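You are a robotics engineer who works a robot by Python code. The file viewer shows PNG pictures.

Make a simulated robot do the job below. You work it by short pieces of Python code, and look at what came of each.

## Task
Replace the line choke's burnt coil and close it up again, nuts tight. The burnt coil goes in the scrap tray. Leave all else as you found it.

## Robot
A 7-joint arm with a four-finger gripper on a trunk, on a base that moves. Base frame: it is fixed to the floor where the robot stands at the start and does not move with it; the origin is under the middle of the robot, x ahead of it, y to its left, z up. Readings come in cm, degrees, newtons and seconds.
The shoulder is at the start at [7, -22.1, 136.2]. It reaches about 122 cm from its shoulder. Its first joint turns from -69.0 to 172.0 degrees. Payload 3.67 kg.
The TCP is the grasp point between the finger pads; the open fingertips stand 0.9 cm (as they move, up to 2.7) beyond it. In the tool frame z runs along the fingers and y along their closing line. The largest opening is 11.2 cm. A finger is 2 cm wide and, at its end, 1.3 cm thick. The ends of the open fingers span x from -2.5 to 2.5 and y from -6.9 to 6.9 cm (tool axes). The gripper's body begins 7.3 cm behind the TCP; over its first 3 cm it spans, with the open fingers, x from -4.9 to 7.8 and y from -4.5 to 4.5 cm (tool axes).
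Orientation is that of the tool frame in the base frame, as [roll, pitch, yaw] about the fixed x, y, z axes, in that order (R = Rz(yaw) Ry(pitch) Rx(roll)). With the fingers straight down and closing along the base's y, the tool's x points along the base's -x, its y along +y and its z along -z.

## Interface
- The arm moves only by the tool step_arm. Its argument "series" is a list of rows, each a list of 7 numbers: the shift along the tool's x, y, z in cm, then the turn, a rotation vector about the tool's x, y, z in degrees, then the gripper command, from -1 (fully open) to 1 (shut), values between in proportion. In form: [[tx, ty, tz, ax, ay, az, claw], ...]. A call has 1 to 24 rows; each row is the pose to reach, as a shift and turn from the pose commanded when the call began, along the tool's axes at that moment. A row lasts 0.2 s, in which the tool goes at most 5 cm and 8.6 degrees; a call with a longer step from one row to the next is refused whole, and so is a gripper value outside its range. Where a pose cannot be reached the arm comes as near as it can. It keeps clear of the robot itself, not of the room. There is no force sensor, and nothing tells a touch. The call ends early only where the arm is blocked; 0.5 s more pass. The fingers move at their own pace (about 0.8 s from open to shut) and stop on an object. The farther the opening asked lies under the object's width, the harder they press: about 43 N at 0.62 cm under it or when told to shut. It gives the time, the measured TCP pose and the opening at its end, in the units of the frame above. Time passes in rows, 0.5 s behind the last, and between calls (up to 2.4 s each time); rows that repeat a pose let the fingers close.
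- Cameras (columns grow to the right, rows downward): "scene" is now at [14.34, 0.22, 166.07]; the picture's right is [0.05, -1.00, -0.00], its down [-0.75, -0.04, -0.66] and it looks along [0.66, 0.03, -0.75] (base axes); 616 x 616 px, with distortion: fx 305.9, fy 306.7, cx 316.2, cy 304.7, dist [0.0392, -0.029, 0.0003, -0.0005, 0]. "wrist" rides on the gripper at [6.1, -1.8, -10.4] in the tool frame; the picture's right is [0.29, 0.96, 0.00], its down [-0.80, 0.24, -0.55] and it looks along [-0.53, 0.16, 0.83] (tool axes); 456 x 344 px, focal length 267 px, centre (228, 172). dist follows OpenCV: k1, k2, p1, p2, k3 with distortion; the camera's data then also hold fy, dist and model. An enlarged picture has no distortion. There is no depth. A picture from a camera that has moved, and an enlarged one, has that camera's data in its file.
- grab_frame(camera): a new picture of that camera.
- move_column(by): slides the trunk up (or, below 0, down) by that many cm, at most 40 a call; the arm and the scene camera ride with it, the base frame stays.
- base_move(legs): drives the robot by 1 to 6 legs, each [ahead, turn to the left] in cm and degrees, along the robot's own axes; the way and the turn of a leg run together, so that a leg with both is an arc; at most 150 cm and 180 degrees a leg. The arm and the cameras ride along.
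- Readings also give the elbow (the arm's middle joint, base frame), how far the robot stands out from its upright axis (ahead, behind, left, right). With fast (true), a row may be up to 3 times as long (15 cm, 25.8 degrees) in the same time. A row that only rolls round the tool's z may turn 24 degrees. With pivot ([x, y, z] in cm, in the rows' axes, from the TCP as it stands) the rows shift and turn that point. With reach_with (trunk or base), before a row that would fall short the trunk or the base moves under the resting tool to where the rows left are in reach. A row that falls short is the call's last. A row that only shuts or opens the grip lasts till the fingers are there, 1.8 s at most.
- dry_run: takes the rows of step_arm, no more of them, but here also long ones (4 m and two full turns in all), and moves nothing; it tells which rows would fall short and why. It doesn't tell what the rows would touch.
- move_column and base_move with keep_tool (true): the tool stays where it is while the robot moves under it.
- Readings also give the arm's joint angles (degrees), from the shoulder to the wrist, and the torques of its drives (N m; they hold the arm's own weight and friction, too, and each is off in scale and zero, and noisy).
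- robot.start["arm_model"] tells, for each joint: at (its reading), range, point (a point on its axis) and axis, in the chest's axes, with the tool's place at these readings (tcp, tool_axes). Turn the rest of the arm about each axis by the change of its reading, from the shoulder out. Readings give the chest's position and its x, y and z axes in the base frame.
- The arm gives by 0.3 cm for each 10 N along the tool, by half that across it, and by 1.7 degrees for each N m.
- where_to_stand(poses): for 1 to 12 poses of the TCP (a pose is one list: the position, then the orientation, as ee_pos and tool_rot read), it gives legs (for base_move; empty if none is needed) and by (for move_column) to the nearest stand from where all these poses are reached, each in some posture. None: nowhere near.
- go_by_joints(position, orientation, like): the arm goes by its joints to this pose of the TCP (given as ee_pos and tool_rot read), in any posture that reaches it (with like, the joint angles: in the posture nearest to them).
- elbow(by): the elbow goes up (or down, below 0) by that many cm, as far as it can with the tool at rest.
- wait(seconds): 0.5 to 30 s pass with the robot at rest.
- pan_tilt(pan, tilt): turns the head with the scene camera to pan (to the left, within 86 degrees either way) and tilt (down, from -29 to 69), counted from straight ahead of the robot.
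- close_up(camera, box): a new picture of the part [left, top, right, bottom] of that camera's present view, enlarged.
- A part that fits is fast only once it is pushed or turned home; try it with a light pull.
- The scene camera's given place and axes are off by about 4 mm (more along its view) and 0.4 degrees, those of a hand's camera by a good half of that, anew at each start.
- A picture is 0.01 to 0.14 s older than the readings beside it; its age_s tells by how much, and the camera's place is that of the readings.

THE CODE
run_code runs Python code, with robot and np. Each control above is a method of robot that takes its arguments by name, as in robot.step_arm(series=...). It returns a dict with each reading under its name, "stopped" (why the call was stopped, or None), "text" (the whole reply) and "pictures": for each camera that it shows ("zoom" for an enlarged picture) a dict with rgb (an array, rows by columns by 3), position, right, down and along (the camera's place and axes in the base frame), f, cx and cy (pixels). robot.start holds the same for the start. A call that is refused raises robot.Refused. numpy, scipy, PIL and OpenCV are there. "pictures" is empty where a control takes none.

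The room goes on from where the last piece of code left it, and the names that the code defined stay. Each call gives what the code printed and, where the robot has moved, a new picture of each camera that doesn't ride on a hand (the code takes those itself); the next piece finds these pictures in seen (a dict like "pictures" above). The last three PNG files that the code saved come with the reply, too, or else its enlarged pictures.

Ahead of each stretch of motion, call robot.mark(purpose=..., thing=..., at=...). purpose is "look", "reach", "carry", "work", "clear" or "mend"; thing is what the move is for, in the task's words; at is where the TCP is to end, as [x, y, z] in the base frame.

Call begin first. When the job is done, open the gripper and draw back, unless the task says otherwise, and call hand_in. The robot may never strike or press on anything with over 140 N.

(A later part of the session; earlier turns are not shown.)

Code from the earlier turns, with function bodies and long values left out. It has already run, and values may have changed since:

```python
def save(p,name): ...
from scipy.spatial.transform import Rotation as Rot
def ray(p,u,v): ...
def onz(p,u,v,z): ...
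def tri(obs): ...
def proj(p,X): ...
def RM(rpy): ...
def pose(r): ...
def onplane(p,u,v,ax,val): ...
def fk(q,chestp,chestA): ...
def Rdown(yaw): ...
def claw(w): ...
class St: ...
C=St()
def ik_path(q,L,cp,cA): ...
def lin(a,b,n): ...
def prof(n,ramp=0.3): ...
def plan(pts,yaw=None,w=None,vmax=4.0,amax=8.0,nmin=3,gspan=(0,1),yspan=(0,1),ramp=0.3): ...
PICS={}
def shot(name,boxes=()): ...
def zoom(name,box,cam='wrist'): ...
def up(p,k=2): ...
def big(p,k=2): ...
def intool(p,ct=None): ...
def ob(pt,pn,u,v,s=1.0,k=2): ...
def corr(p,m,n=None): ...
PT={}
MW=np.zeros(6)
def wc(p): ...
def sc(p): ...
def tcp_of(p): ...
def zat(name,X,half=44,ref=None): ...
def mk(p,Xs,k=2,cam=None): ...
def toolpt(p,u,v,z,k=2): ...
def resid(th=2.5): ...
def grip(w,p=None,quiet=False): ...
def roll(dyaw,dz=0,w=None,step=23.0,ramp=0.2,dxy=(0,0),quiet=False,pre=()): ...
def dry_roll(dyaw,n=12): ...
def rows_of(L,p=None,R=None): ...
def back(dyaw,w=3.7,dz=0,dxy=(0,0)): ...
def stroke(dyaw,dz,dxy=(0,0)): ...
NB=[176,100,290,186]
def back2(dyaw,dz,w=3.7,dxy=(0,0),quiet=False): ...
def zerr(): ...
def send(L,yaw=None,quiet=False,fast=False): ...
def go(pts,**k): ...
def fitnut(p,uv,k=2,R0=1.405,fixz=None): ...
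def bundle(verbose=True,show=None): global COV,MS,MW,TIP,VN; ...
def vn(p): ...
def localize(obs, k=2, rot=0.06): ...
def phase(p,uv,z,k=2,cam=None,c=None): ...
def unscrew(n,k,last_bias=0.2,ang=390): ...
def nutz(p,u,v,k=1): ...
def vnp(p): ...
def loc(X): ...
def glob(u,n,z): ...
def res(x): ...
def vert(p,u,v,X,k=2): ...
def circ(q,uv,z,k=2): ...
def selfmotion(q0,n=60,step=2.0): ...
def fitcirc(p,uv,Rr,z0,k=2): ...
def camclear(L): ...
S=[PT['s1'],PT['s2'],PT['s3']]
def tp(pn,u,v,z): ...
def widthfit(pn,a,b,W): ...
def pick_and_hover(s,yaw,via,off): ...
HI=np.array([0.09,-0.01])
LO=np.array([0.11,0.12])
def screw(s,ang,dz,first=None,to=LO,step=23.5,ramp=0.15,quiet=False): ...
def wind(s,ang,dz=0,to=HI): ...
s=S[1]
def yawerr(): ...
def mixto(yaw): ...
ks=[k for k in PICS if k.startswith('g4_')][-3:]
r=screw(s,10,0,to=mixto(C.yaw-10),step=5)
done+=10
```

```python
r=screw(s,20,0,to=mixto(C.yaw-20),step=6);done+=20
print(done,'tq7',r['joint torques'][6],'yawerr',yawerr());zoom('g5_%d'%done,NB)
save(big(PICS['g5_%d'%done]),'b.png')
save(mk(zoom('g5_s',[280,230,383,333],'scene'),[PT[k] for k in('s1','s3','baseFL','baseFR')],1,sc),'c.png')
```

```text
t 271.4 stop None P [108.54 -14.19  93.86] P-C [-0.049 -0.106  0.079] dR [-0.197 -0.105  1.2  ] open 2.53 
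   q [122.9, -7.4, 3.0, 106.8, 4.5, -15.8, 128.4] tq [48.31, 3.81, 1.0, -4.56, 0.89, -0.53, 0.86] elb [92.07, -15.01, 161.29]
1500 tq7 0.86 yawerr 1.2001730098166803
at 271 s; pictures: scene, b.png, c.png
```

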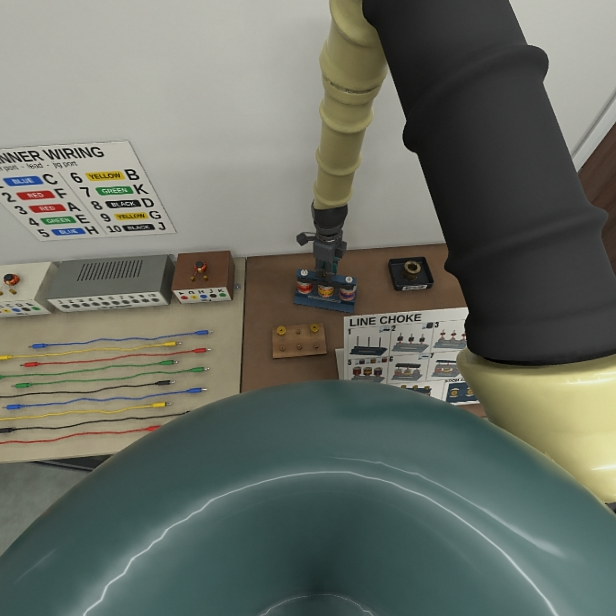

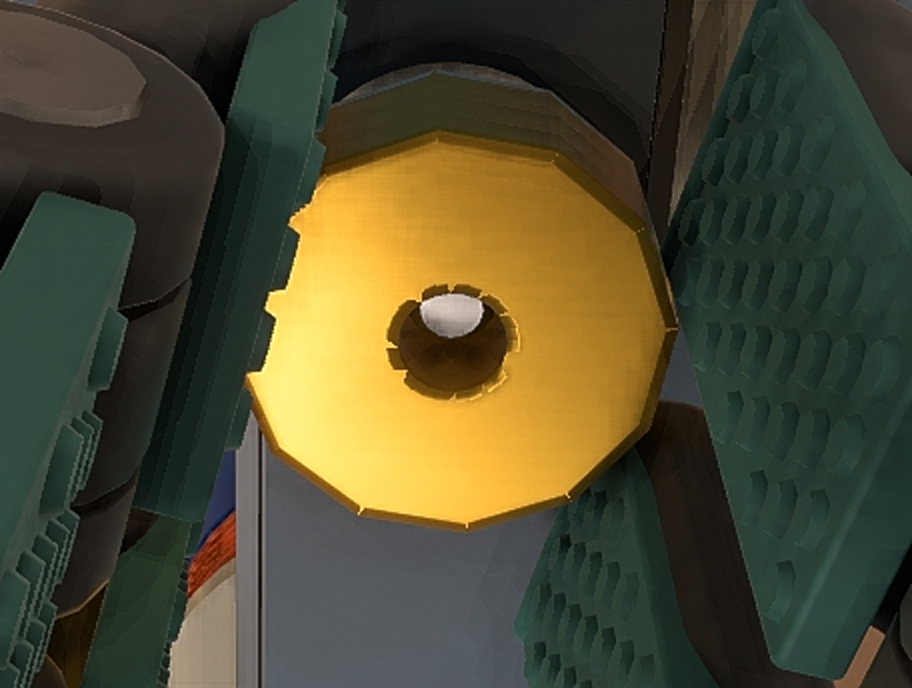

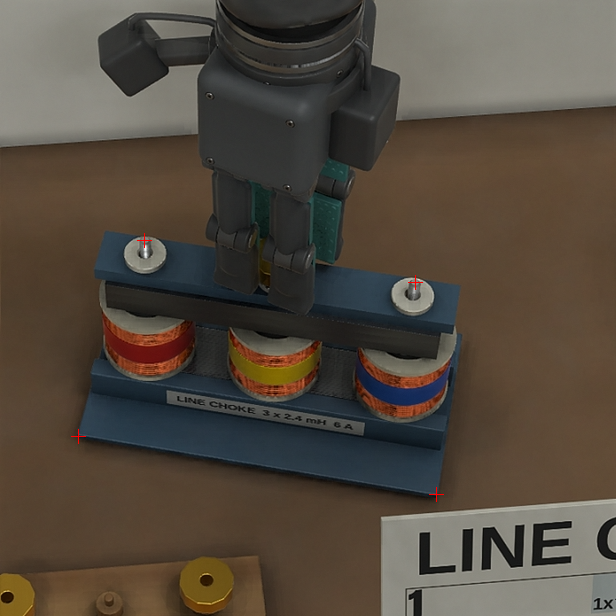

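```python
r=screw(s,15,0,to=mixto(C.yaw-15),step=6);done+=15
print(done,'tq7',r['joint torques'][6],'yawerr',yawerr());zoom('g5_%d'%done,NB)
save(big(PICS['g5_%d'%done]),'b.png')
save(mk(zoom('g5_s',[280,230,383,333],'scene'),[PT[k] for k in('s1','s3','baseFL','baseFR')],1,sc),'c.png')
```

```text
t 272.3 stop None P [108.54 -14.19  93.86] P-C [-0.049 -0.111  0.079] dR [-0.154 -0.128  1.7  ] open 2.53 
   q [123.0, -8.3, 2.2, 106.9, 9.1, -15.8, 138.7] tq [48.06, 4.71, 0.37, -4.17, 1.1, -0.49, 1.06] elb [91.72, -14.32, 161.19]
1515 tq7 1.06 yawerr 1.699998273783622
at 272 s; pictures: scene, b.png, c.png
```

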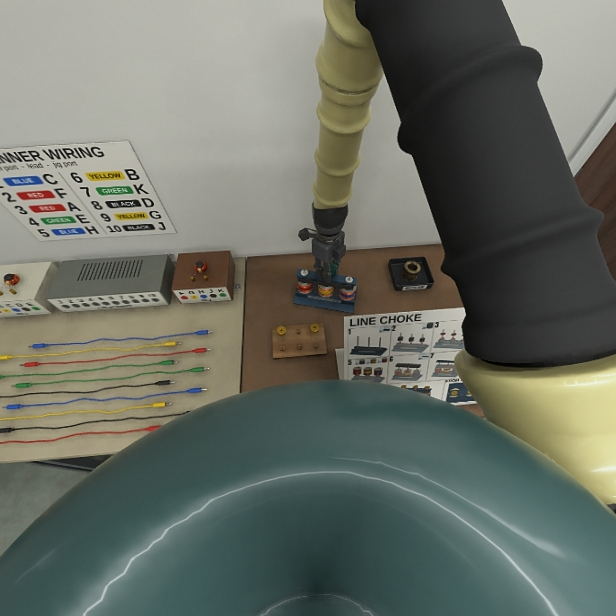

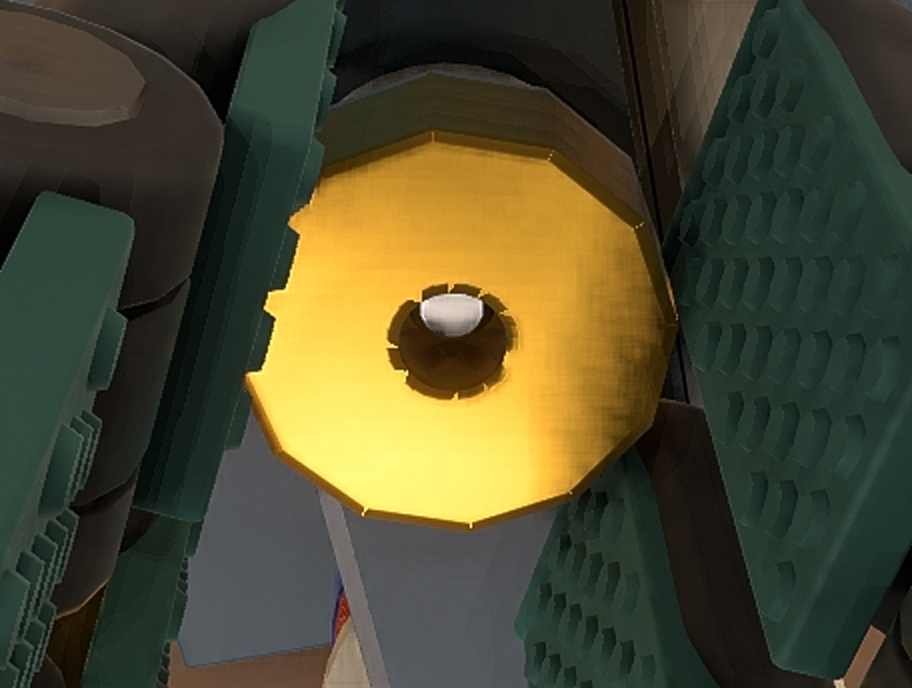

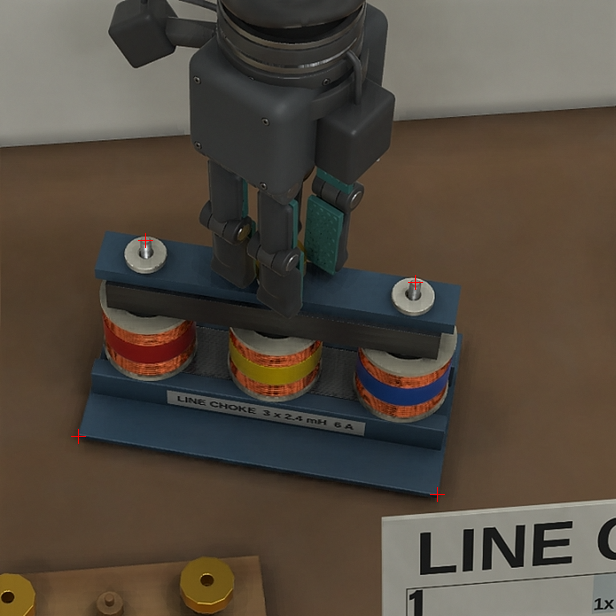

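```python
def locz(obs):
    c=C.p;r=localize(obs);return r
P,R,n=localize([('m2','f1_n',454,349),('m3','f1',557,72),('pF3','f1',742,154)])
PT['m1']=onz(corr(PICS['f1'],MW,n),402/2,428/2,83.65);print(PT['m1'],PT['pB1'])
def release_and_fetch(m,name,via):
    send([(C.p,Rdown(C.yaw+1.5),claw(2.7)),(C.p,Rdown(C.yaw+1.5),claw(4.0))],C.yaw+1.5,quiet=True)
    robot.mark(purpose='reach',thing=name,at=[m[0],m[1],85.1])
    m=m+[0.04,0.03,0]
    path=[C.p+[0,0,2.4]]+via+[(m[0],m[1],87.8),(m[0],m[1],85.1)]
    kw=dict(yaw=270,amax=21,yspan=(0.1,0.72),vmax=2.8,ramp=0.2)
    L,Y=plan(path,**kw);t=robot.dry_run(series=rows_of(L))['text'];print(len(L),t,camclear(L));print(np.c_[[l[0] for l in L],Y])
    assert t.startswith('every') and len(L)<=24 and camclear(L)>2.5
    go(path,**kw)
robot.mark(purpose='clear',thing='middle nut',at=[108.5,-14.2,96.3])
release_and_fetch(PT['m1'],'left nut',[(106,-10,97.8),(98.5,-0.8,93.5)])
p=shot('h1');print(tcp_of(p)[0]);save(up(p),'b.png')
save(mk(zoom('h1_n',NB),[PT['m1']]),'a.png')
save(zoom('h1_s',[285,255,365,335],'scene'),'c.png')
```

```text
loc [-0.124 -0.037  0.063 -0.01   0.034 -0.004] max res 2.840325874411036 P [95.665 -3.153 85.155] P-C [-12.924  10.926  -8.626]
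[96.082  1.88  83.65 ] [96.13   1.772 82.708]
21 every row is in reach 8.620657777556119
[[108.589 -14.079  94.051  40.5  ]
 [108.589 -14.079  94.742  40.5  ]
 [108.589 -14.079  95.641  40.5  ]
 [108.552 -14.017  96.396  55.06 ]
 [108.031 -13.161  97.05   75.612]
 [107.123 -11.705  97.561  96.168]
 [106.121 -10.176  97.796 116.724]
 [105.065  -8.723  97.656 137.28 ]
 [103.743  -7.039  97.182 157.836]
 [102.29   -5.264  96.455 178.392]
 [100.848  -3.545  95.556 198.948]
 [ 99.556  -2.029  94.567 219.504]
 [ 98.554  -0.863  93.567 240.06 ]
 [ 97.752   0.063  92.408 260.616]
 [ 96.987   0.934  90.954 270.   ]
 [ 96.399   1.599  89.411 270.   ]
 [ 96.127   1.904  87.985 270.   ]
 [ 96.122   1.91   86.812 270.   ]
 [ 96.122   1.91   85.896 270.   ]
 [ 96.122   1.91   85.311 270.   ]
 [ 96.122   1.91   85.1   270.   ]]
t 277.7 stop None P [96.05  1.78 85.26] P-C [-0.072 -0.13   0.16 ] dR [ 0.  -0.1  0. ] open 4.02 
   q [112.1, -5.8, 24.2, 112.2, -86.9, -20.2, 11.4] tq [45.88, 4.59, 5.71, -0.92, -0.03, 0.03, 0.24] elb [95.5, -15.61, 152.31]
[95.884  1.933 85.154]
at 278 s; pictures: scene, b.png, a.png, c.png
```

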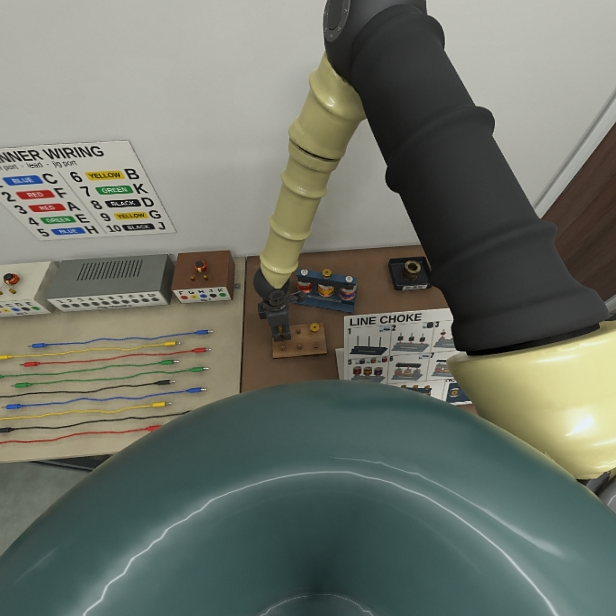

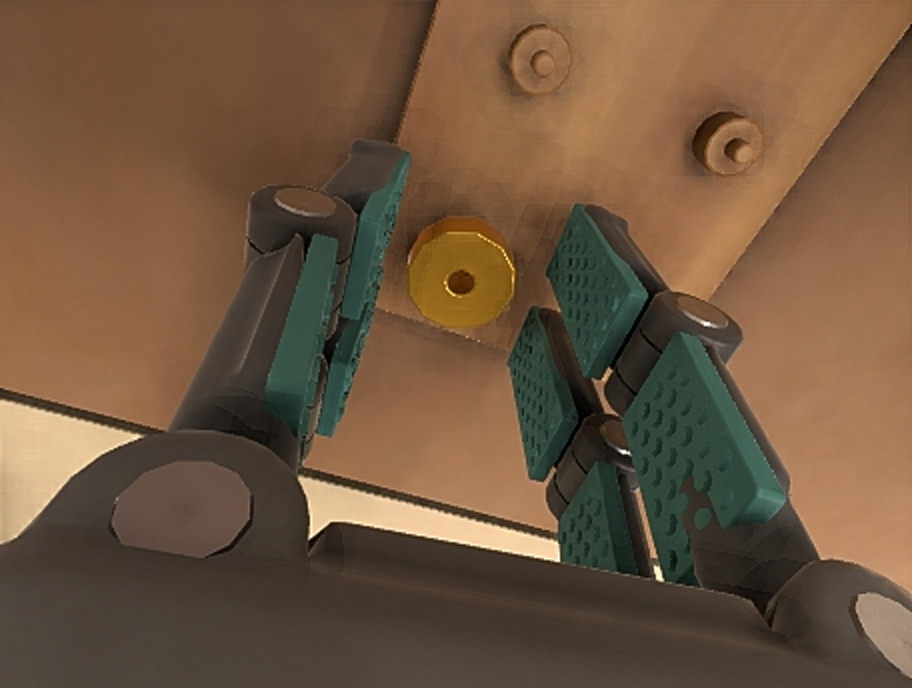

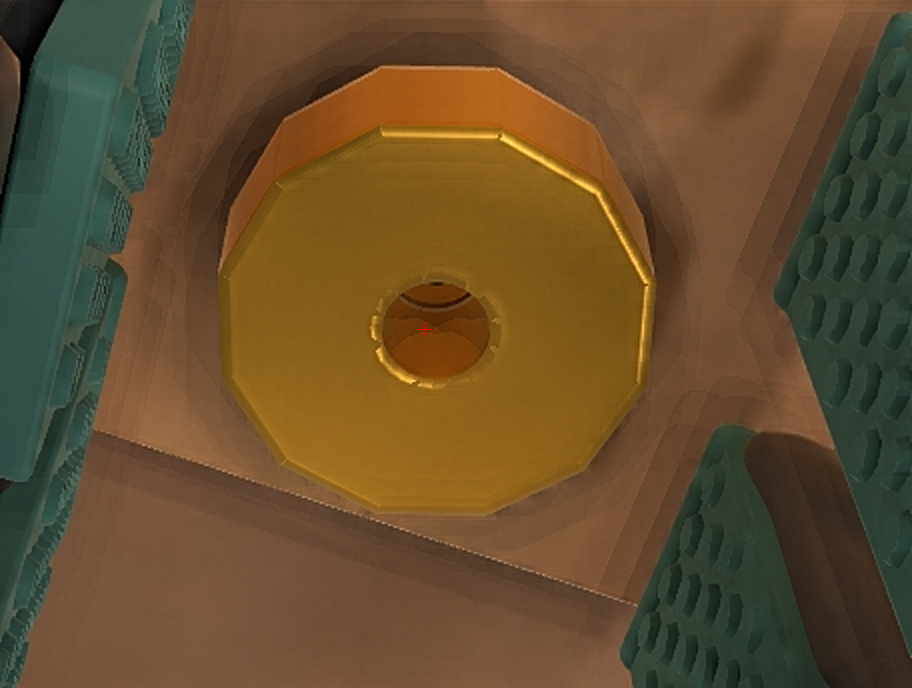

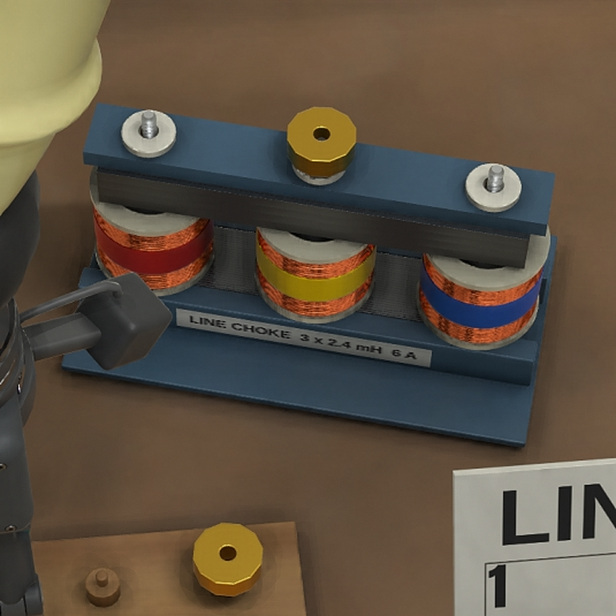

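```python
x,e=fitnut(PICS['h1_n'],[(380,126),(502,129),(604,190),(656,285),(648,386),(588,470),(491,516),(380,514),(281,466),(222,379),(218,276),(276,182)]);print(x,e)
NZ=nutz(PICS['h1_n'],454,331,2)[2];print(NZ)
def pick_and_hover(s,yaw,via,off,dtool=(0,0,0)):
    p0=C.p+C.R@np.array(dtool,float)
    send([(p0,C.R,claw(2.9)),(p0,C.R,claw(2.4)),(p0,C.R,1.0)])
    zh=s[2]+0.3+1.55+NZ;t=s[:2]+off
    path=[C.p+[0,0,2.2]]+via+[(*t,zh+1.0),(*t,zh)]
    kw=dict(yaw=yaw,yspan=(0.1,0.92),vmax=2.8,ramp=0.2,amax=8.45)
    L,Y=plan(path,**kw);t=robot.dry_run(series=rows_of(L))['text'];print(len(L),t,camclear(L));assert t.startswith('every') and len(L)<=24 and camclear(L)>2.5
    go(path,**kw)
s=S[0]
robot.mark(purpose='carry',thing='left nut',at=[s[0],s[1],94.3])
NZ=1.55
pick_and_hover(s,399,[(99.5,-0.5,94),(107,-5,97.6)],np.array([0.13,0.05]),dtool=(0,-0.1,0.08))
p=shot('h2');print(tcp_of(p)[0]);save(mk(p,S),'b.png')
save(mk(zoom('h2_n',NB),S),'a.png')
save(mk(zoom('h2_w',[192,80,276,143]),[glob(6.985,0,90.85)]),'c.png')
```

```text
[-0.051 -0.093  1.725 -0.798] 1.5657399949727733
1.700136980006544
t 279.1 stop None P [96.12  1.89 85.2 ] P-C [-0.102 -0.02   0.18 ] dR [ 0.  -0.1  0. ] open 2.58 
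   q [111.9, -5.8, 24.1, 112.0, -86.8, -20.1, 11.3] tq [44.98, 5.77, 5.78, -1.24, 0.09, -0.19, 0.18] elb [95.66, -15.39, 152.39]
22 every row is in reach 11.427266829735602
t 283.8 stop None P [110.96  -7.56  95.45] P-C [-0.134  0.049  0.125] dR [ 0.015  0.141 -0.   ] open 2.58 
   q [109.2, 21.8, 41.2, 102.2, -77.1, -47.2, -151.6] tq [50.53, -0.19, 13.39, -3.17, -0.05, 0.04, 0.26] elb [93.75, -39.39, 149.5]
[110.924  -7.694  95.31 ]
at 284 s; pictures: scene, b.png, a.png, c.png
```

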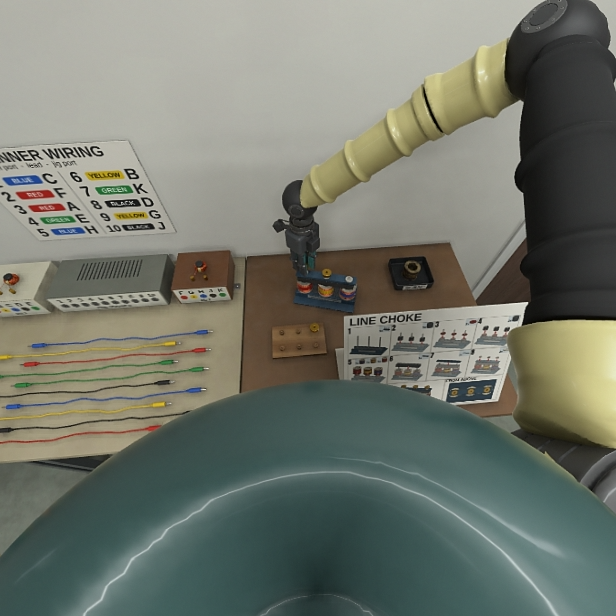

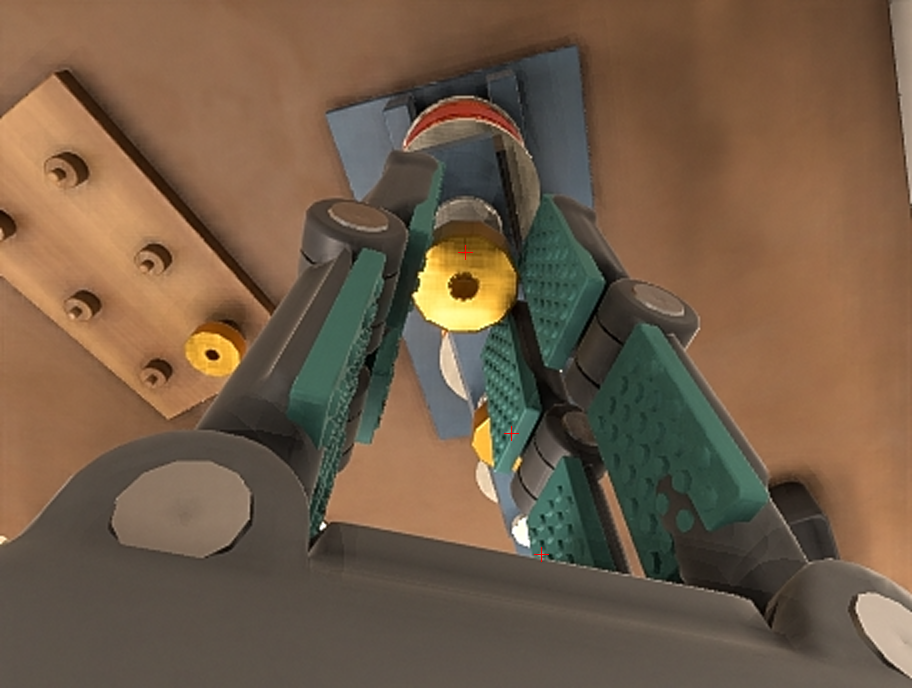

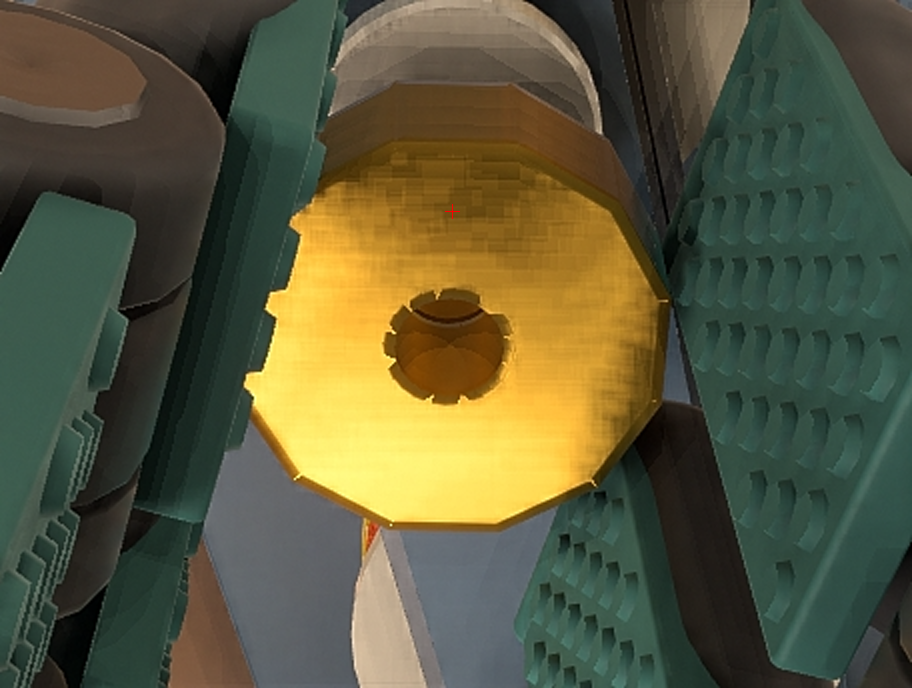

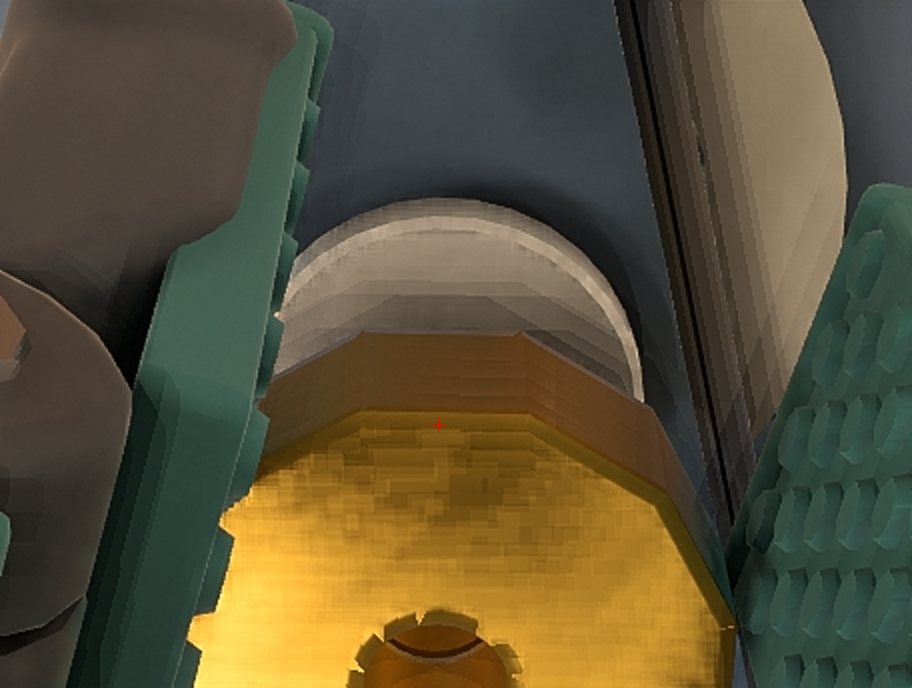

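```python
save(mk(zat('h2_p',(PT['pB2']+PT['pF3'])/2,half=55,ref='h2'),[PT['pB2'],PT['pF3'],PT['pF2'],PT['m3']]),'a.png')
save(mk(zat('h2_b',PT['baseFR'],half=38,ref='h2'),[PT['baseFR']]),'b.png')
print(fitnut(PICS['h2_n'],[(398,138),(521,141),(617,207),(670,300),(662,404),(598,486),(501,531),(389,527),(293,480)]),nutz(PICS['h2_n'],450,347,2))
```

```text
(array([-0.083,  0.005,  1.644, -0.152]), np.float64(1.9700019593798288)) [-0.008 -0.023  1.484]
at 284 s; pictures: a.png, b.png
```

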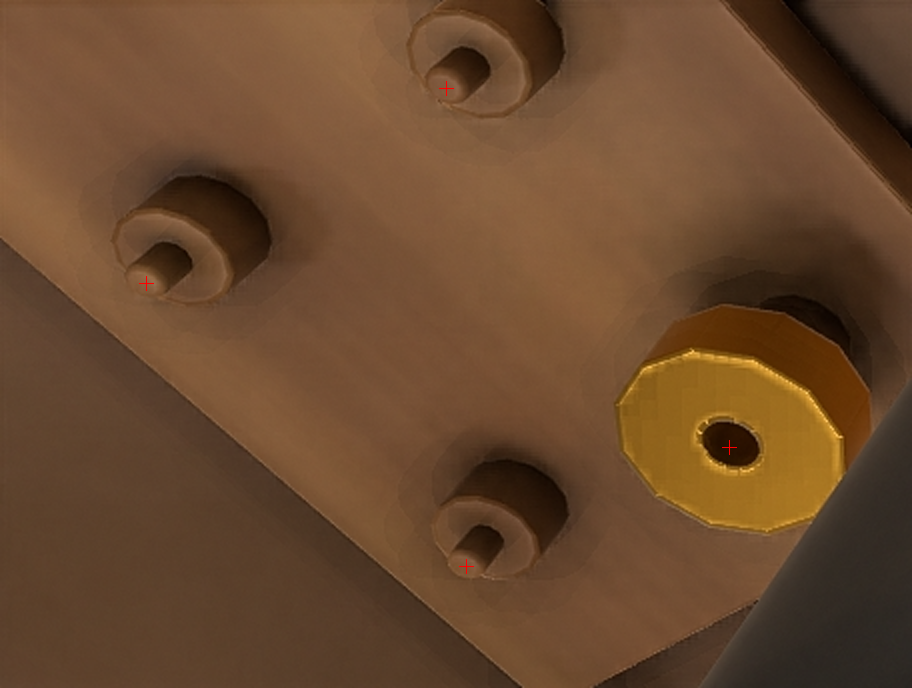

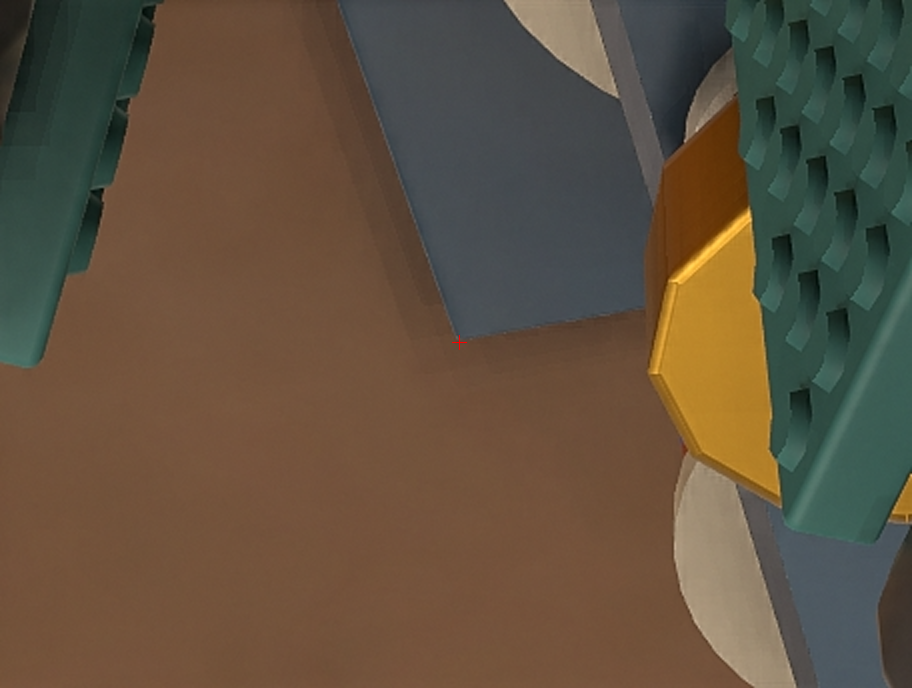

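```python
P,R,n=localize([('baseFR','h2_b',458,341),('m3','h2_p',731,444),('pF2','h2_p',145,280),('pF3','h2_p',466,563),('pB2','h2_p',445,85)])
c=circ(corr(PICS['h2_w'],MW,n),[(292,278),(360,229),(445,215),(560,252),(620,318),(643,398)],90.8);print('washer',c,c[:2]-s[:2])
NX,NZ=-0.05,1.55
nb=P+R@[NX,0,NZ+1.55];miss=s-nb;print('miss',miss)
d=np.array([miss[0],miss[1],0]);assert np.abs(d).max()<0.25
ztop=P[2]-NZ
go([C.p+d+[0,0,-0.15],C.p+d+[0,0,92.78-ztop]],vmax=0.3);print(zerr())
save(mk(zoom('h3_n',NB),S),'a.png')
```

```text
loc [-0.014 -0.023  0.01   0.     0.008  0.019] max res 0.7292428369735642 P [110.91   -7.718  95.32 ] P-C [-0.184 -0.109 -0.004]
washer [110.973  -7.658   1.098] [0.009 0.001]
miss [ 0.101  0.103 -0.296]
t 285.2 stop None P [110.93  -7.71  94.48] P-C [-0.265 -0.204  0.146] dR [ 0.078  0.063 -0.1  ] open 2.58 
   q [108.5, 21.4, 40.8, 101.7, -77.4, -46.5, -151.3] tq [50.85, -1.41, 13.72, -2.39, 0.19, 0.06, 0.25] elb [94.06, -38.97, 149.02]
0.08180224654951473
at 285 s; pictures: scene, a.png
```

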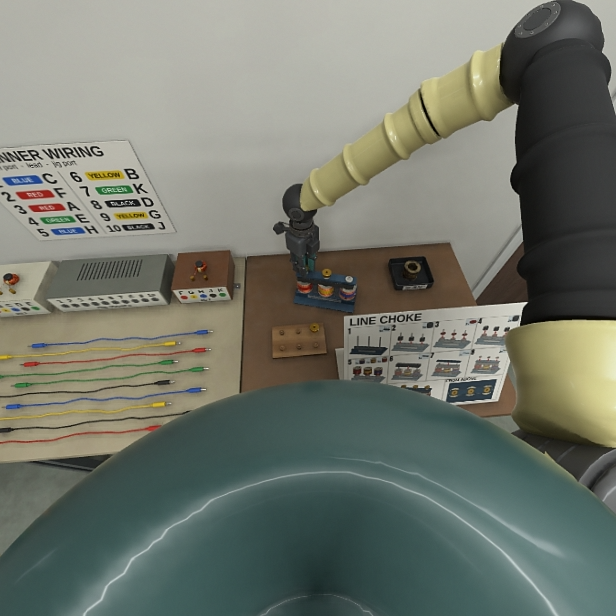

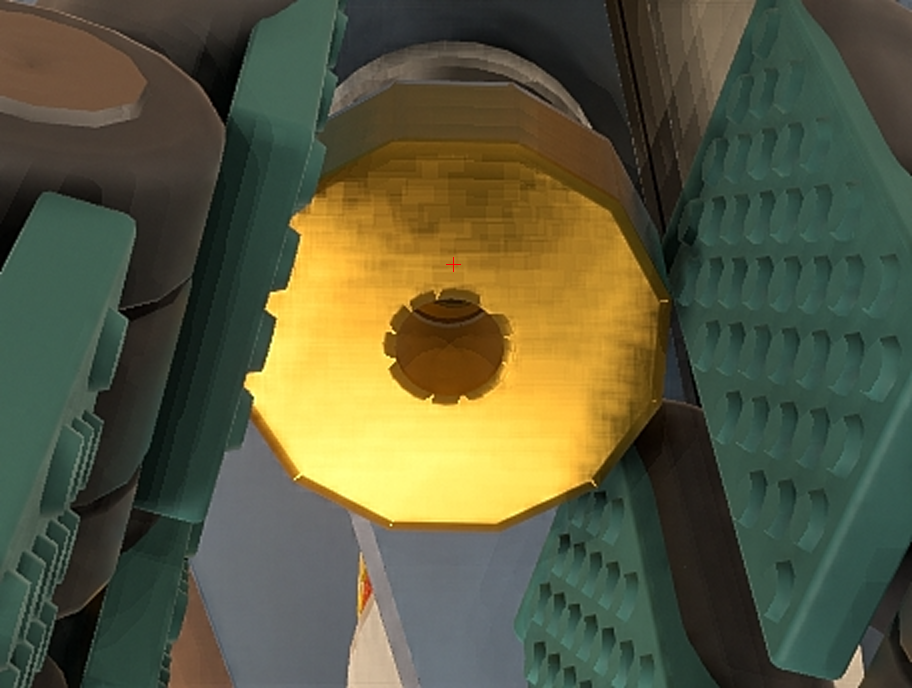

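```python
robot.mark(purpose='work',thing='left nut',at=[s[0],s[1],93.9])
print(dry_roll(-390))
def mixto(yaw):
    k=np.clip((Y0-yaw)/390,0,1);return HI+(LO-HI)*k
def run_down(s,tag):
    r=screw(s,390,-0.11,first=[*(s[:2]+HI+0.05),C.p[2]-0.14]);print('zerr',zerr());zoom(tag+'1',NB)
    for i in (2,3):
        if r['joint torques'][6]>0.42: return
        wind(s,390,dz=0.04 if i==2 else 0.0);r=screw(s,390,-0.11);print('zerr',zerr());zoom(tag+str(i),NB)
Y0=399;run_down(s,'i')
save(np.hstack([big(PICS['i%d'%k])[200:500,300:620] for k in(1,2,3)]),'a.png')
```

```text
every row is in reach
t 289.6 stop None P [111.07  -7.63  94.25] P-C [-0.004 -0.091  0.166] dR [-0.068 -0.213 -0.5  ] open 2.53 
   q [122.8, -21.1, -2.3, 101.8, 35.3, -23.1, 155.4] tq [46.9, 6.89, -2.81, -7.02, 0.27, -0.4, 0.28] elb [89.33, -3.5, 159.54]
zerr 0.12674808297319373
t 299.0 stop None P [110.9   -7.71  94.12] P-C [-0.174 -0.171  0.106] dR [ 0.083  0.114 -0.1  ] open 2.55 
   q [122.6, -20.1, -1.6, 101.6, 32.4, -23.0, 157.3] tq [50.61, 7.71, -3.58, -8.43, 0.14, 0.26, 0.21] elb [89.53, -4.34, 159.24]
zerr 0.09366384762562063
t 308.5 stop None P [110.96  -7.69  94.04] P-C [-0.114 -0.151  0.136] dR [-0.099 -0.015 -0.2  ] open 2.56 
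   q [122.4, -19.2, -0.8, 101.5, 29.6, -22.2, 159.5] tq [48.39, 8.05, -1.44, -7.97, 0.45, 0.04, 0.25] elb [90.08, -4.74, 159.29]
zerr 0.059459512823821115
at 308 s; pictures: scene, a.png
```

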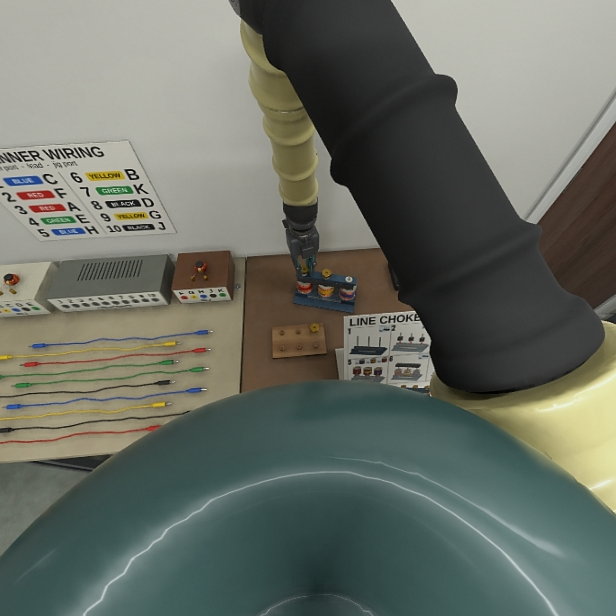

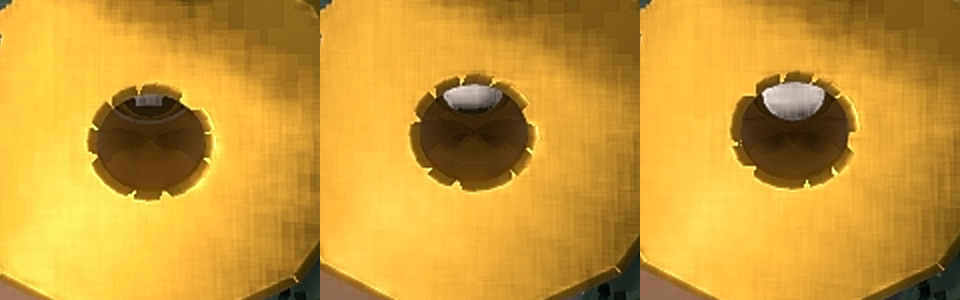

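```python
def finish(s,tag,dz=-0.12,first=285):
    wind(s,390,dz=dz);tot=0;ang=first
    while True:
        ang=min(ang,390-tot)
        if ang<3: print('stroke used up');break
        r=screw(s,ang,-0.08 if ang>100 else 0,to=mixto(C.yaw-ang),step=23.5 if ang>100 else 10,ramp=0.25 if ang>100 else 0.3);tot+=ang
        t=r['joint torques'][6]-0.2;print(tot,'net torque',t,'yawerr',yawerr());zoom(tag+str(int(tot)),NB)
        if t>0.74: break
        ang=45 if t<0.12 else max(10,round((0.87-t)/0.014))
    save(big(PICS[tag+str(int(tot))]),'b.png')
    save(mk(zoom(tag+'s',[280,230,383,333],'scene'),[PT[k] for k in('s3','baseFL','baseFR')],1,sc),'c.png')
finish(s,'j')
```

```text
t 316.6 stop None P [111.09  -7.64  93.74] P-C [ 0.021 -0.066  0.036] dR [ 0.173 -0.142  0.2  ] open 2.54 
   q [120.9, -5.1, 11.6, 101.5, -21.2, -20.8, 96.1] tq [48.58, 4.02, 3.69, -6.11, 0.27, -0.19, 0.27] elb [93.15, -16.79, 159.56]
285 net torque 0.07 yawerr 0.199825213226978
t 318.1 stop None P [111.01  -7.57  93.85] P-C [-0.061 -0.011  0.146] dR [-0.035 -0.094  1.4  ] open 2.54 
   q [121.8, -11.1, 6.4, 101.5, 0.8, -19.7, 121.7] tq [47.54, 5.97, 0.43, -4.72, 0.65, -0.67, 0.75] elb [91.84, -11.72, 160.1]
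330 net torque 0.55 yawerr 1.3999996446059308
t 319.0 stop None P [111.    -7.57  93.83] P-C [-0.072 -0.019  0.126] dR [-0.21  -0.076  1.   ] open 2.54 
   q [122.0, -13.9, 4.1, 101.4, 10.5, -19.9, 136.9] tq [46.65, 7.43, 0.79, -5.94, 1.11, -0.78, 0.88] elb [91.29, -9.31, 159.92]
353 net torque 0.6799999999999999 yawerr 1.0001732636737621
t 319.6 stop None P [111.01  -7.57  93.83] P-C [-0.063 -0.023  0.126] dR [-0.222 -0.025  1.9  ] open 2.54 
   q [122.2, -15.7, 2.4, 101.4, 17.1, -20.4, 144.7] tq [48.34, 6.66, -0.51, -6.61, 1.17, -0.52, 1.14] elb [90.86, -7.88, 159.81]
367 net torque 0.94 yawerr 1.9001721212835518
at 320 s; pictures: scene, b.png, c.png
```

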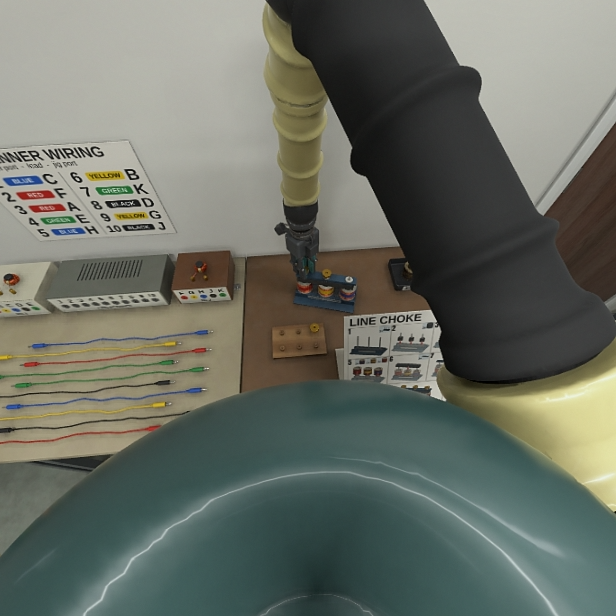

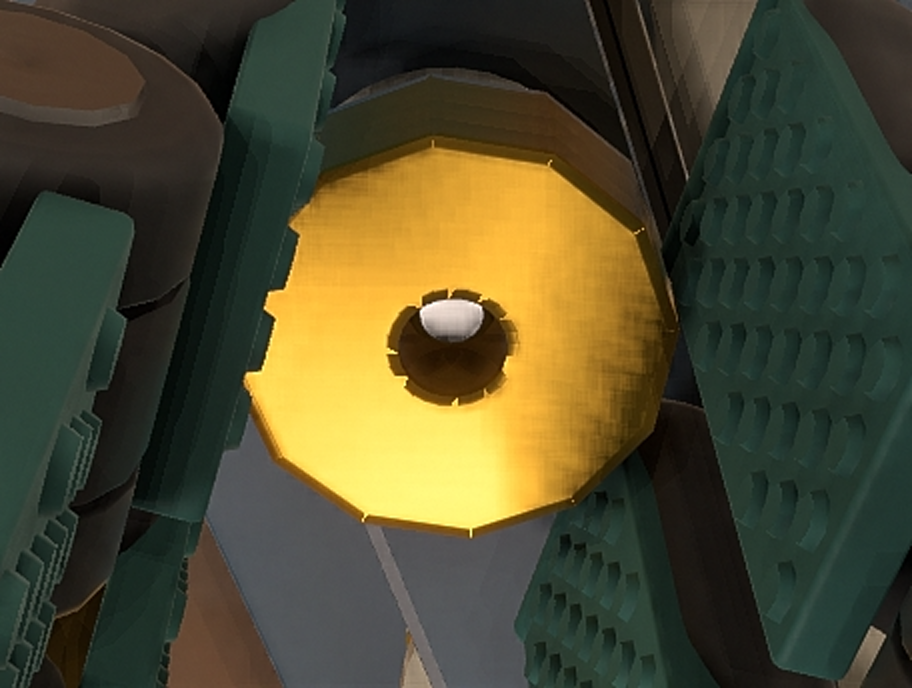

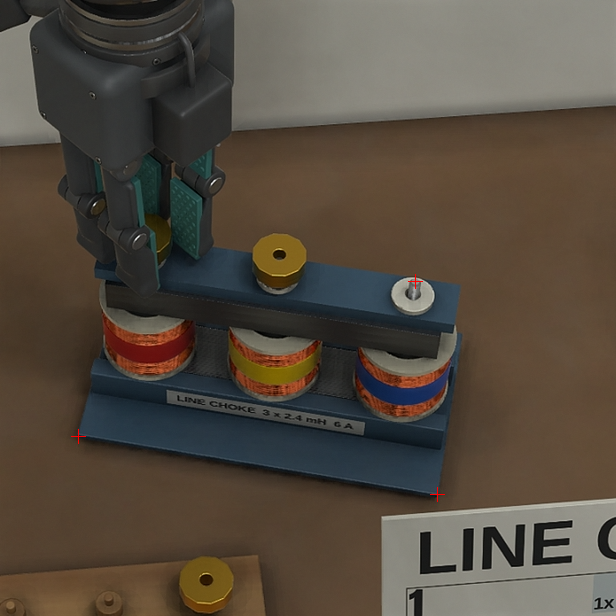

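```python
robot.mark(purpose='clear',thing='left nut',at=[111,-7.6,96.3])
release_and_fetch(PT['m3']+[0.06,0.05,-0.0],'right nut',[(107.5,-6.5,97.8),(99.5,-6.5,93.8)])
p=shot('k1');print(tcp_of(p)[0]);save(up(p),'b.png')
save(mk(zoom('k1_n',NB),[PT['m3']]),'a.png')
save(zoom('k1_s',[285,255,365,335],'scene'),'c.png')
```

```text
22 every row is in reach 3.7334564763074436
[[111.073  -7.547  93.93   33.5  ]
 [111.073  -7.547  94.512  33.5  ]
 [111.073  -7.547  95.307  33.5  ]
 [111.073  -7.547  96.08   44.675]
 [110.615  -7.343  96.765  64.869]
 [109.463  -6.905  97.38   85.089]
 [108.075  -6.549  97.754 105.309]
 [106.783  -6.5    97.731 125.529]
 [105.296  -6.5    97.303 145.749]
 [103.679  -6.5    96.576 165.97 ]
 [102.065  -6.5    95.661 186.19 ]
 [100.592  -6.5    94.667 206.41 ]
 [ 99.389  -6.502  93.703 226.63 ]
 [ 98.27   -6.71   92.62  246.85 ]
 [ 97.162  -7.141  91.353 267.07 ]
 [ 96.22   -7.627  90.014 270.   ]
 [ 95.598  -8.003  88.71  270.   ]
 [ 95.433  -8.111  87.55  270.   ]
 [ 95.433  -8.111  86.555 270.   ]
 [ 95.433  -8.111  85.777 270.   ]
 [ 95.433  -8.111  85.28  270.   ]
 [ 95.433  -8.111  85.1   270.   ]]
t 325.1 stop None P [95.32 -8.21 85.25] P-C [-0.113 -0.099  0.15 ] dR [ 0.1 -0.1 -0.1] open 3.94 
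   q [113.7, 0.1, 16.9, 117.5, -100.8, -15.7, 18.1] tq [45.32, 2.93, 4.36, -0.14, -0.07, -0.07, 0.26] elb [95.86, -21.02, 153.85]
[95.194 -8.222 85.141]
at 325 s; pictures: scene, b.png, a.png, c.png
```

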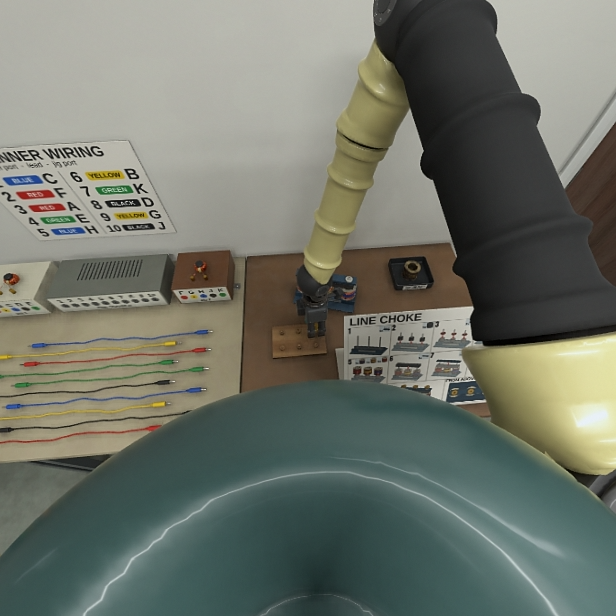

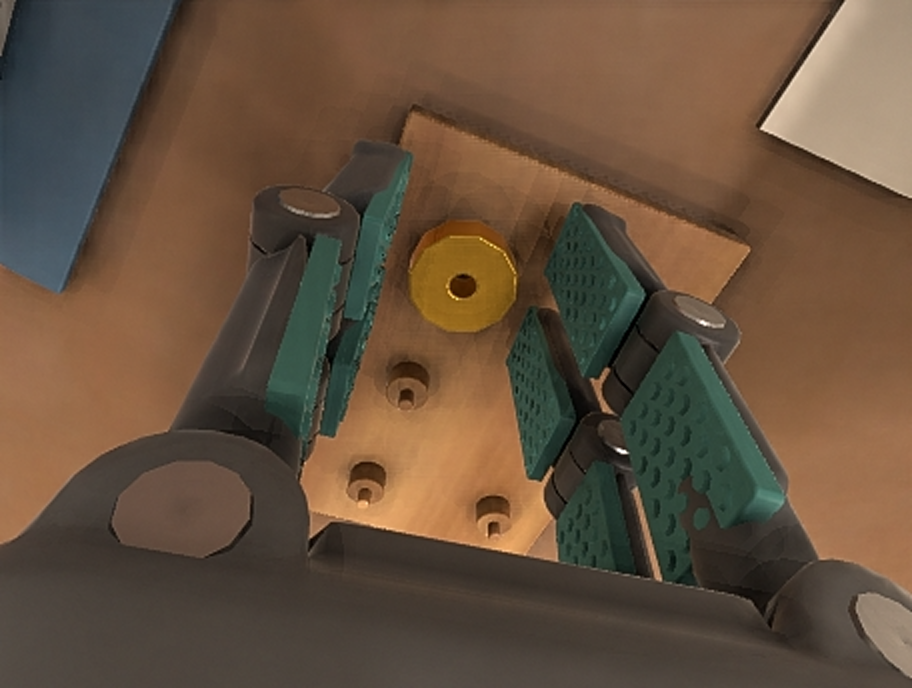

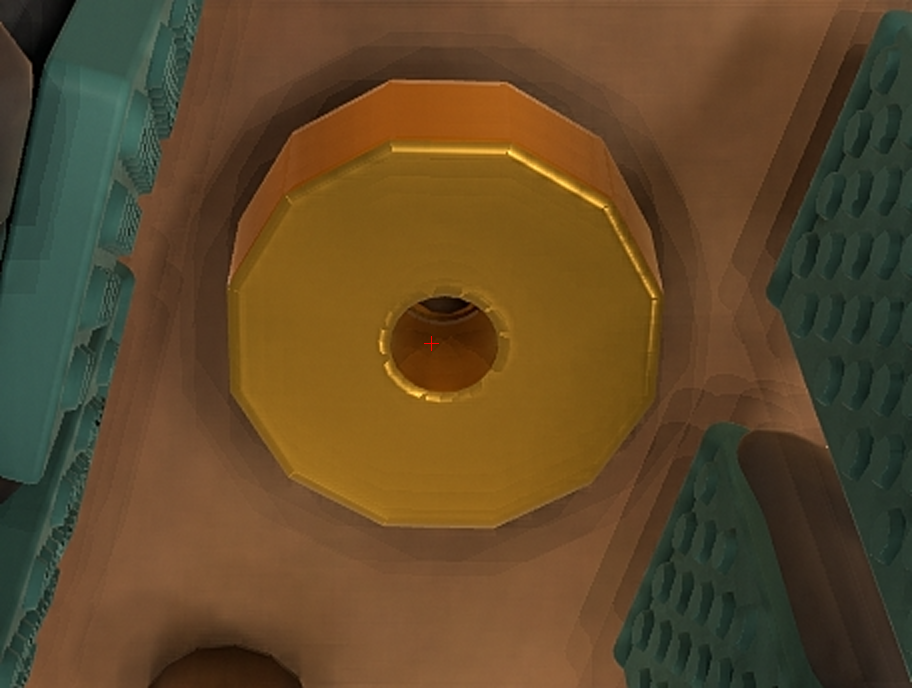

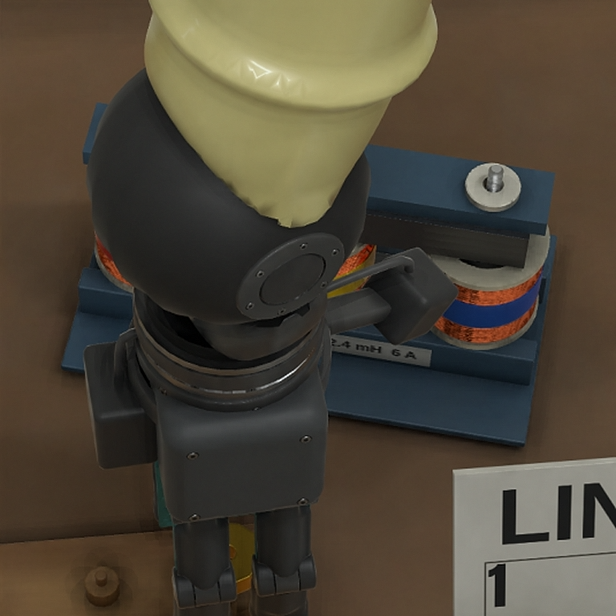

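```python
s=S[2]
robot.mark(purpose='carry',thing='right nut',at=[s[0],s[1],94.3])
NZ=1.55
pick_and_hover(s,380,[(97.3,-10.5,94),(103,-17.5,97.6)],np.array([0.17,0.1]),dtool=(-0.05,-0.06,0.05))
p=shot('k2');print(tcp_of(p)[0])
save(mk(zoom('k2_n',NB),S),'a.png')
save(mk(zoom('k2_w',[192,80,276,143]),[glob(-6.985,0,90.85)]),'b.png')
zat('k2_b',PT['baseBR'],half=38,ref='k2');zat('k2_p',(PT['pB3']+PT['pF3'])/2,half=50,ref='k2')
save(np.hstack([mk(PICS['k2_b'],[PT['baseBR']],1),mk(PICS['k2_p'],[PT['pB3'],PT['pF3']],1)]),'c.png')
```

```text
t 326.5 stop None P [95.3  -8.14 85.28] P-C [-0.193 -0.079  0.23 ] dR [ 0.2 -0.1 -0.1] open 2.53 
   q [113.7, 0.1, 16.9, 117.5, -100.6, -15.6, 17.9] tq [45.46, 2.45, 3.89, -0.21, 0.1, -0.09, 0.16] elb [95.86, -21.02, 153.85]
19 every row is in reach 3.82794903895317
t 330.6 stop None P [106.18 -20.73  95.36] P-C [ 0.019 -0.114  0.036] dR [0.025 0.222 0.1  ] open 2.53 
   q [117.9, 28.7, 26.8, 111.4, -77.2, -37.9, -138.0] tq [46.64, -5.51, 10.93, -2.82, -0.05, 0.03, 0.23] elb [89.25, -45.61, 154.93]
[106.217 -20.707  95.25 ]
at 331 s; pictures: scene, a.png, b.png, c.png
```

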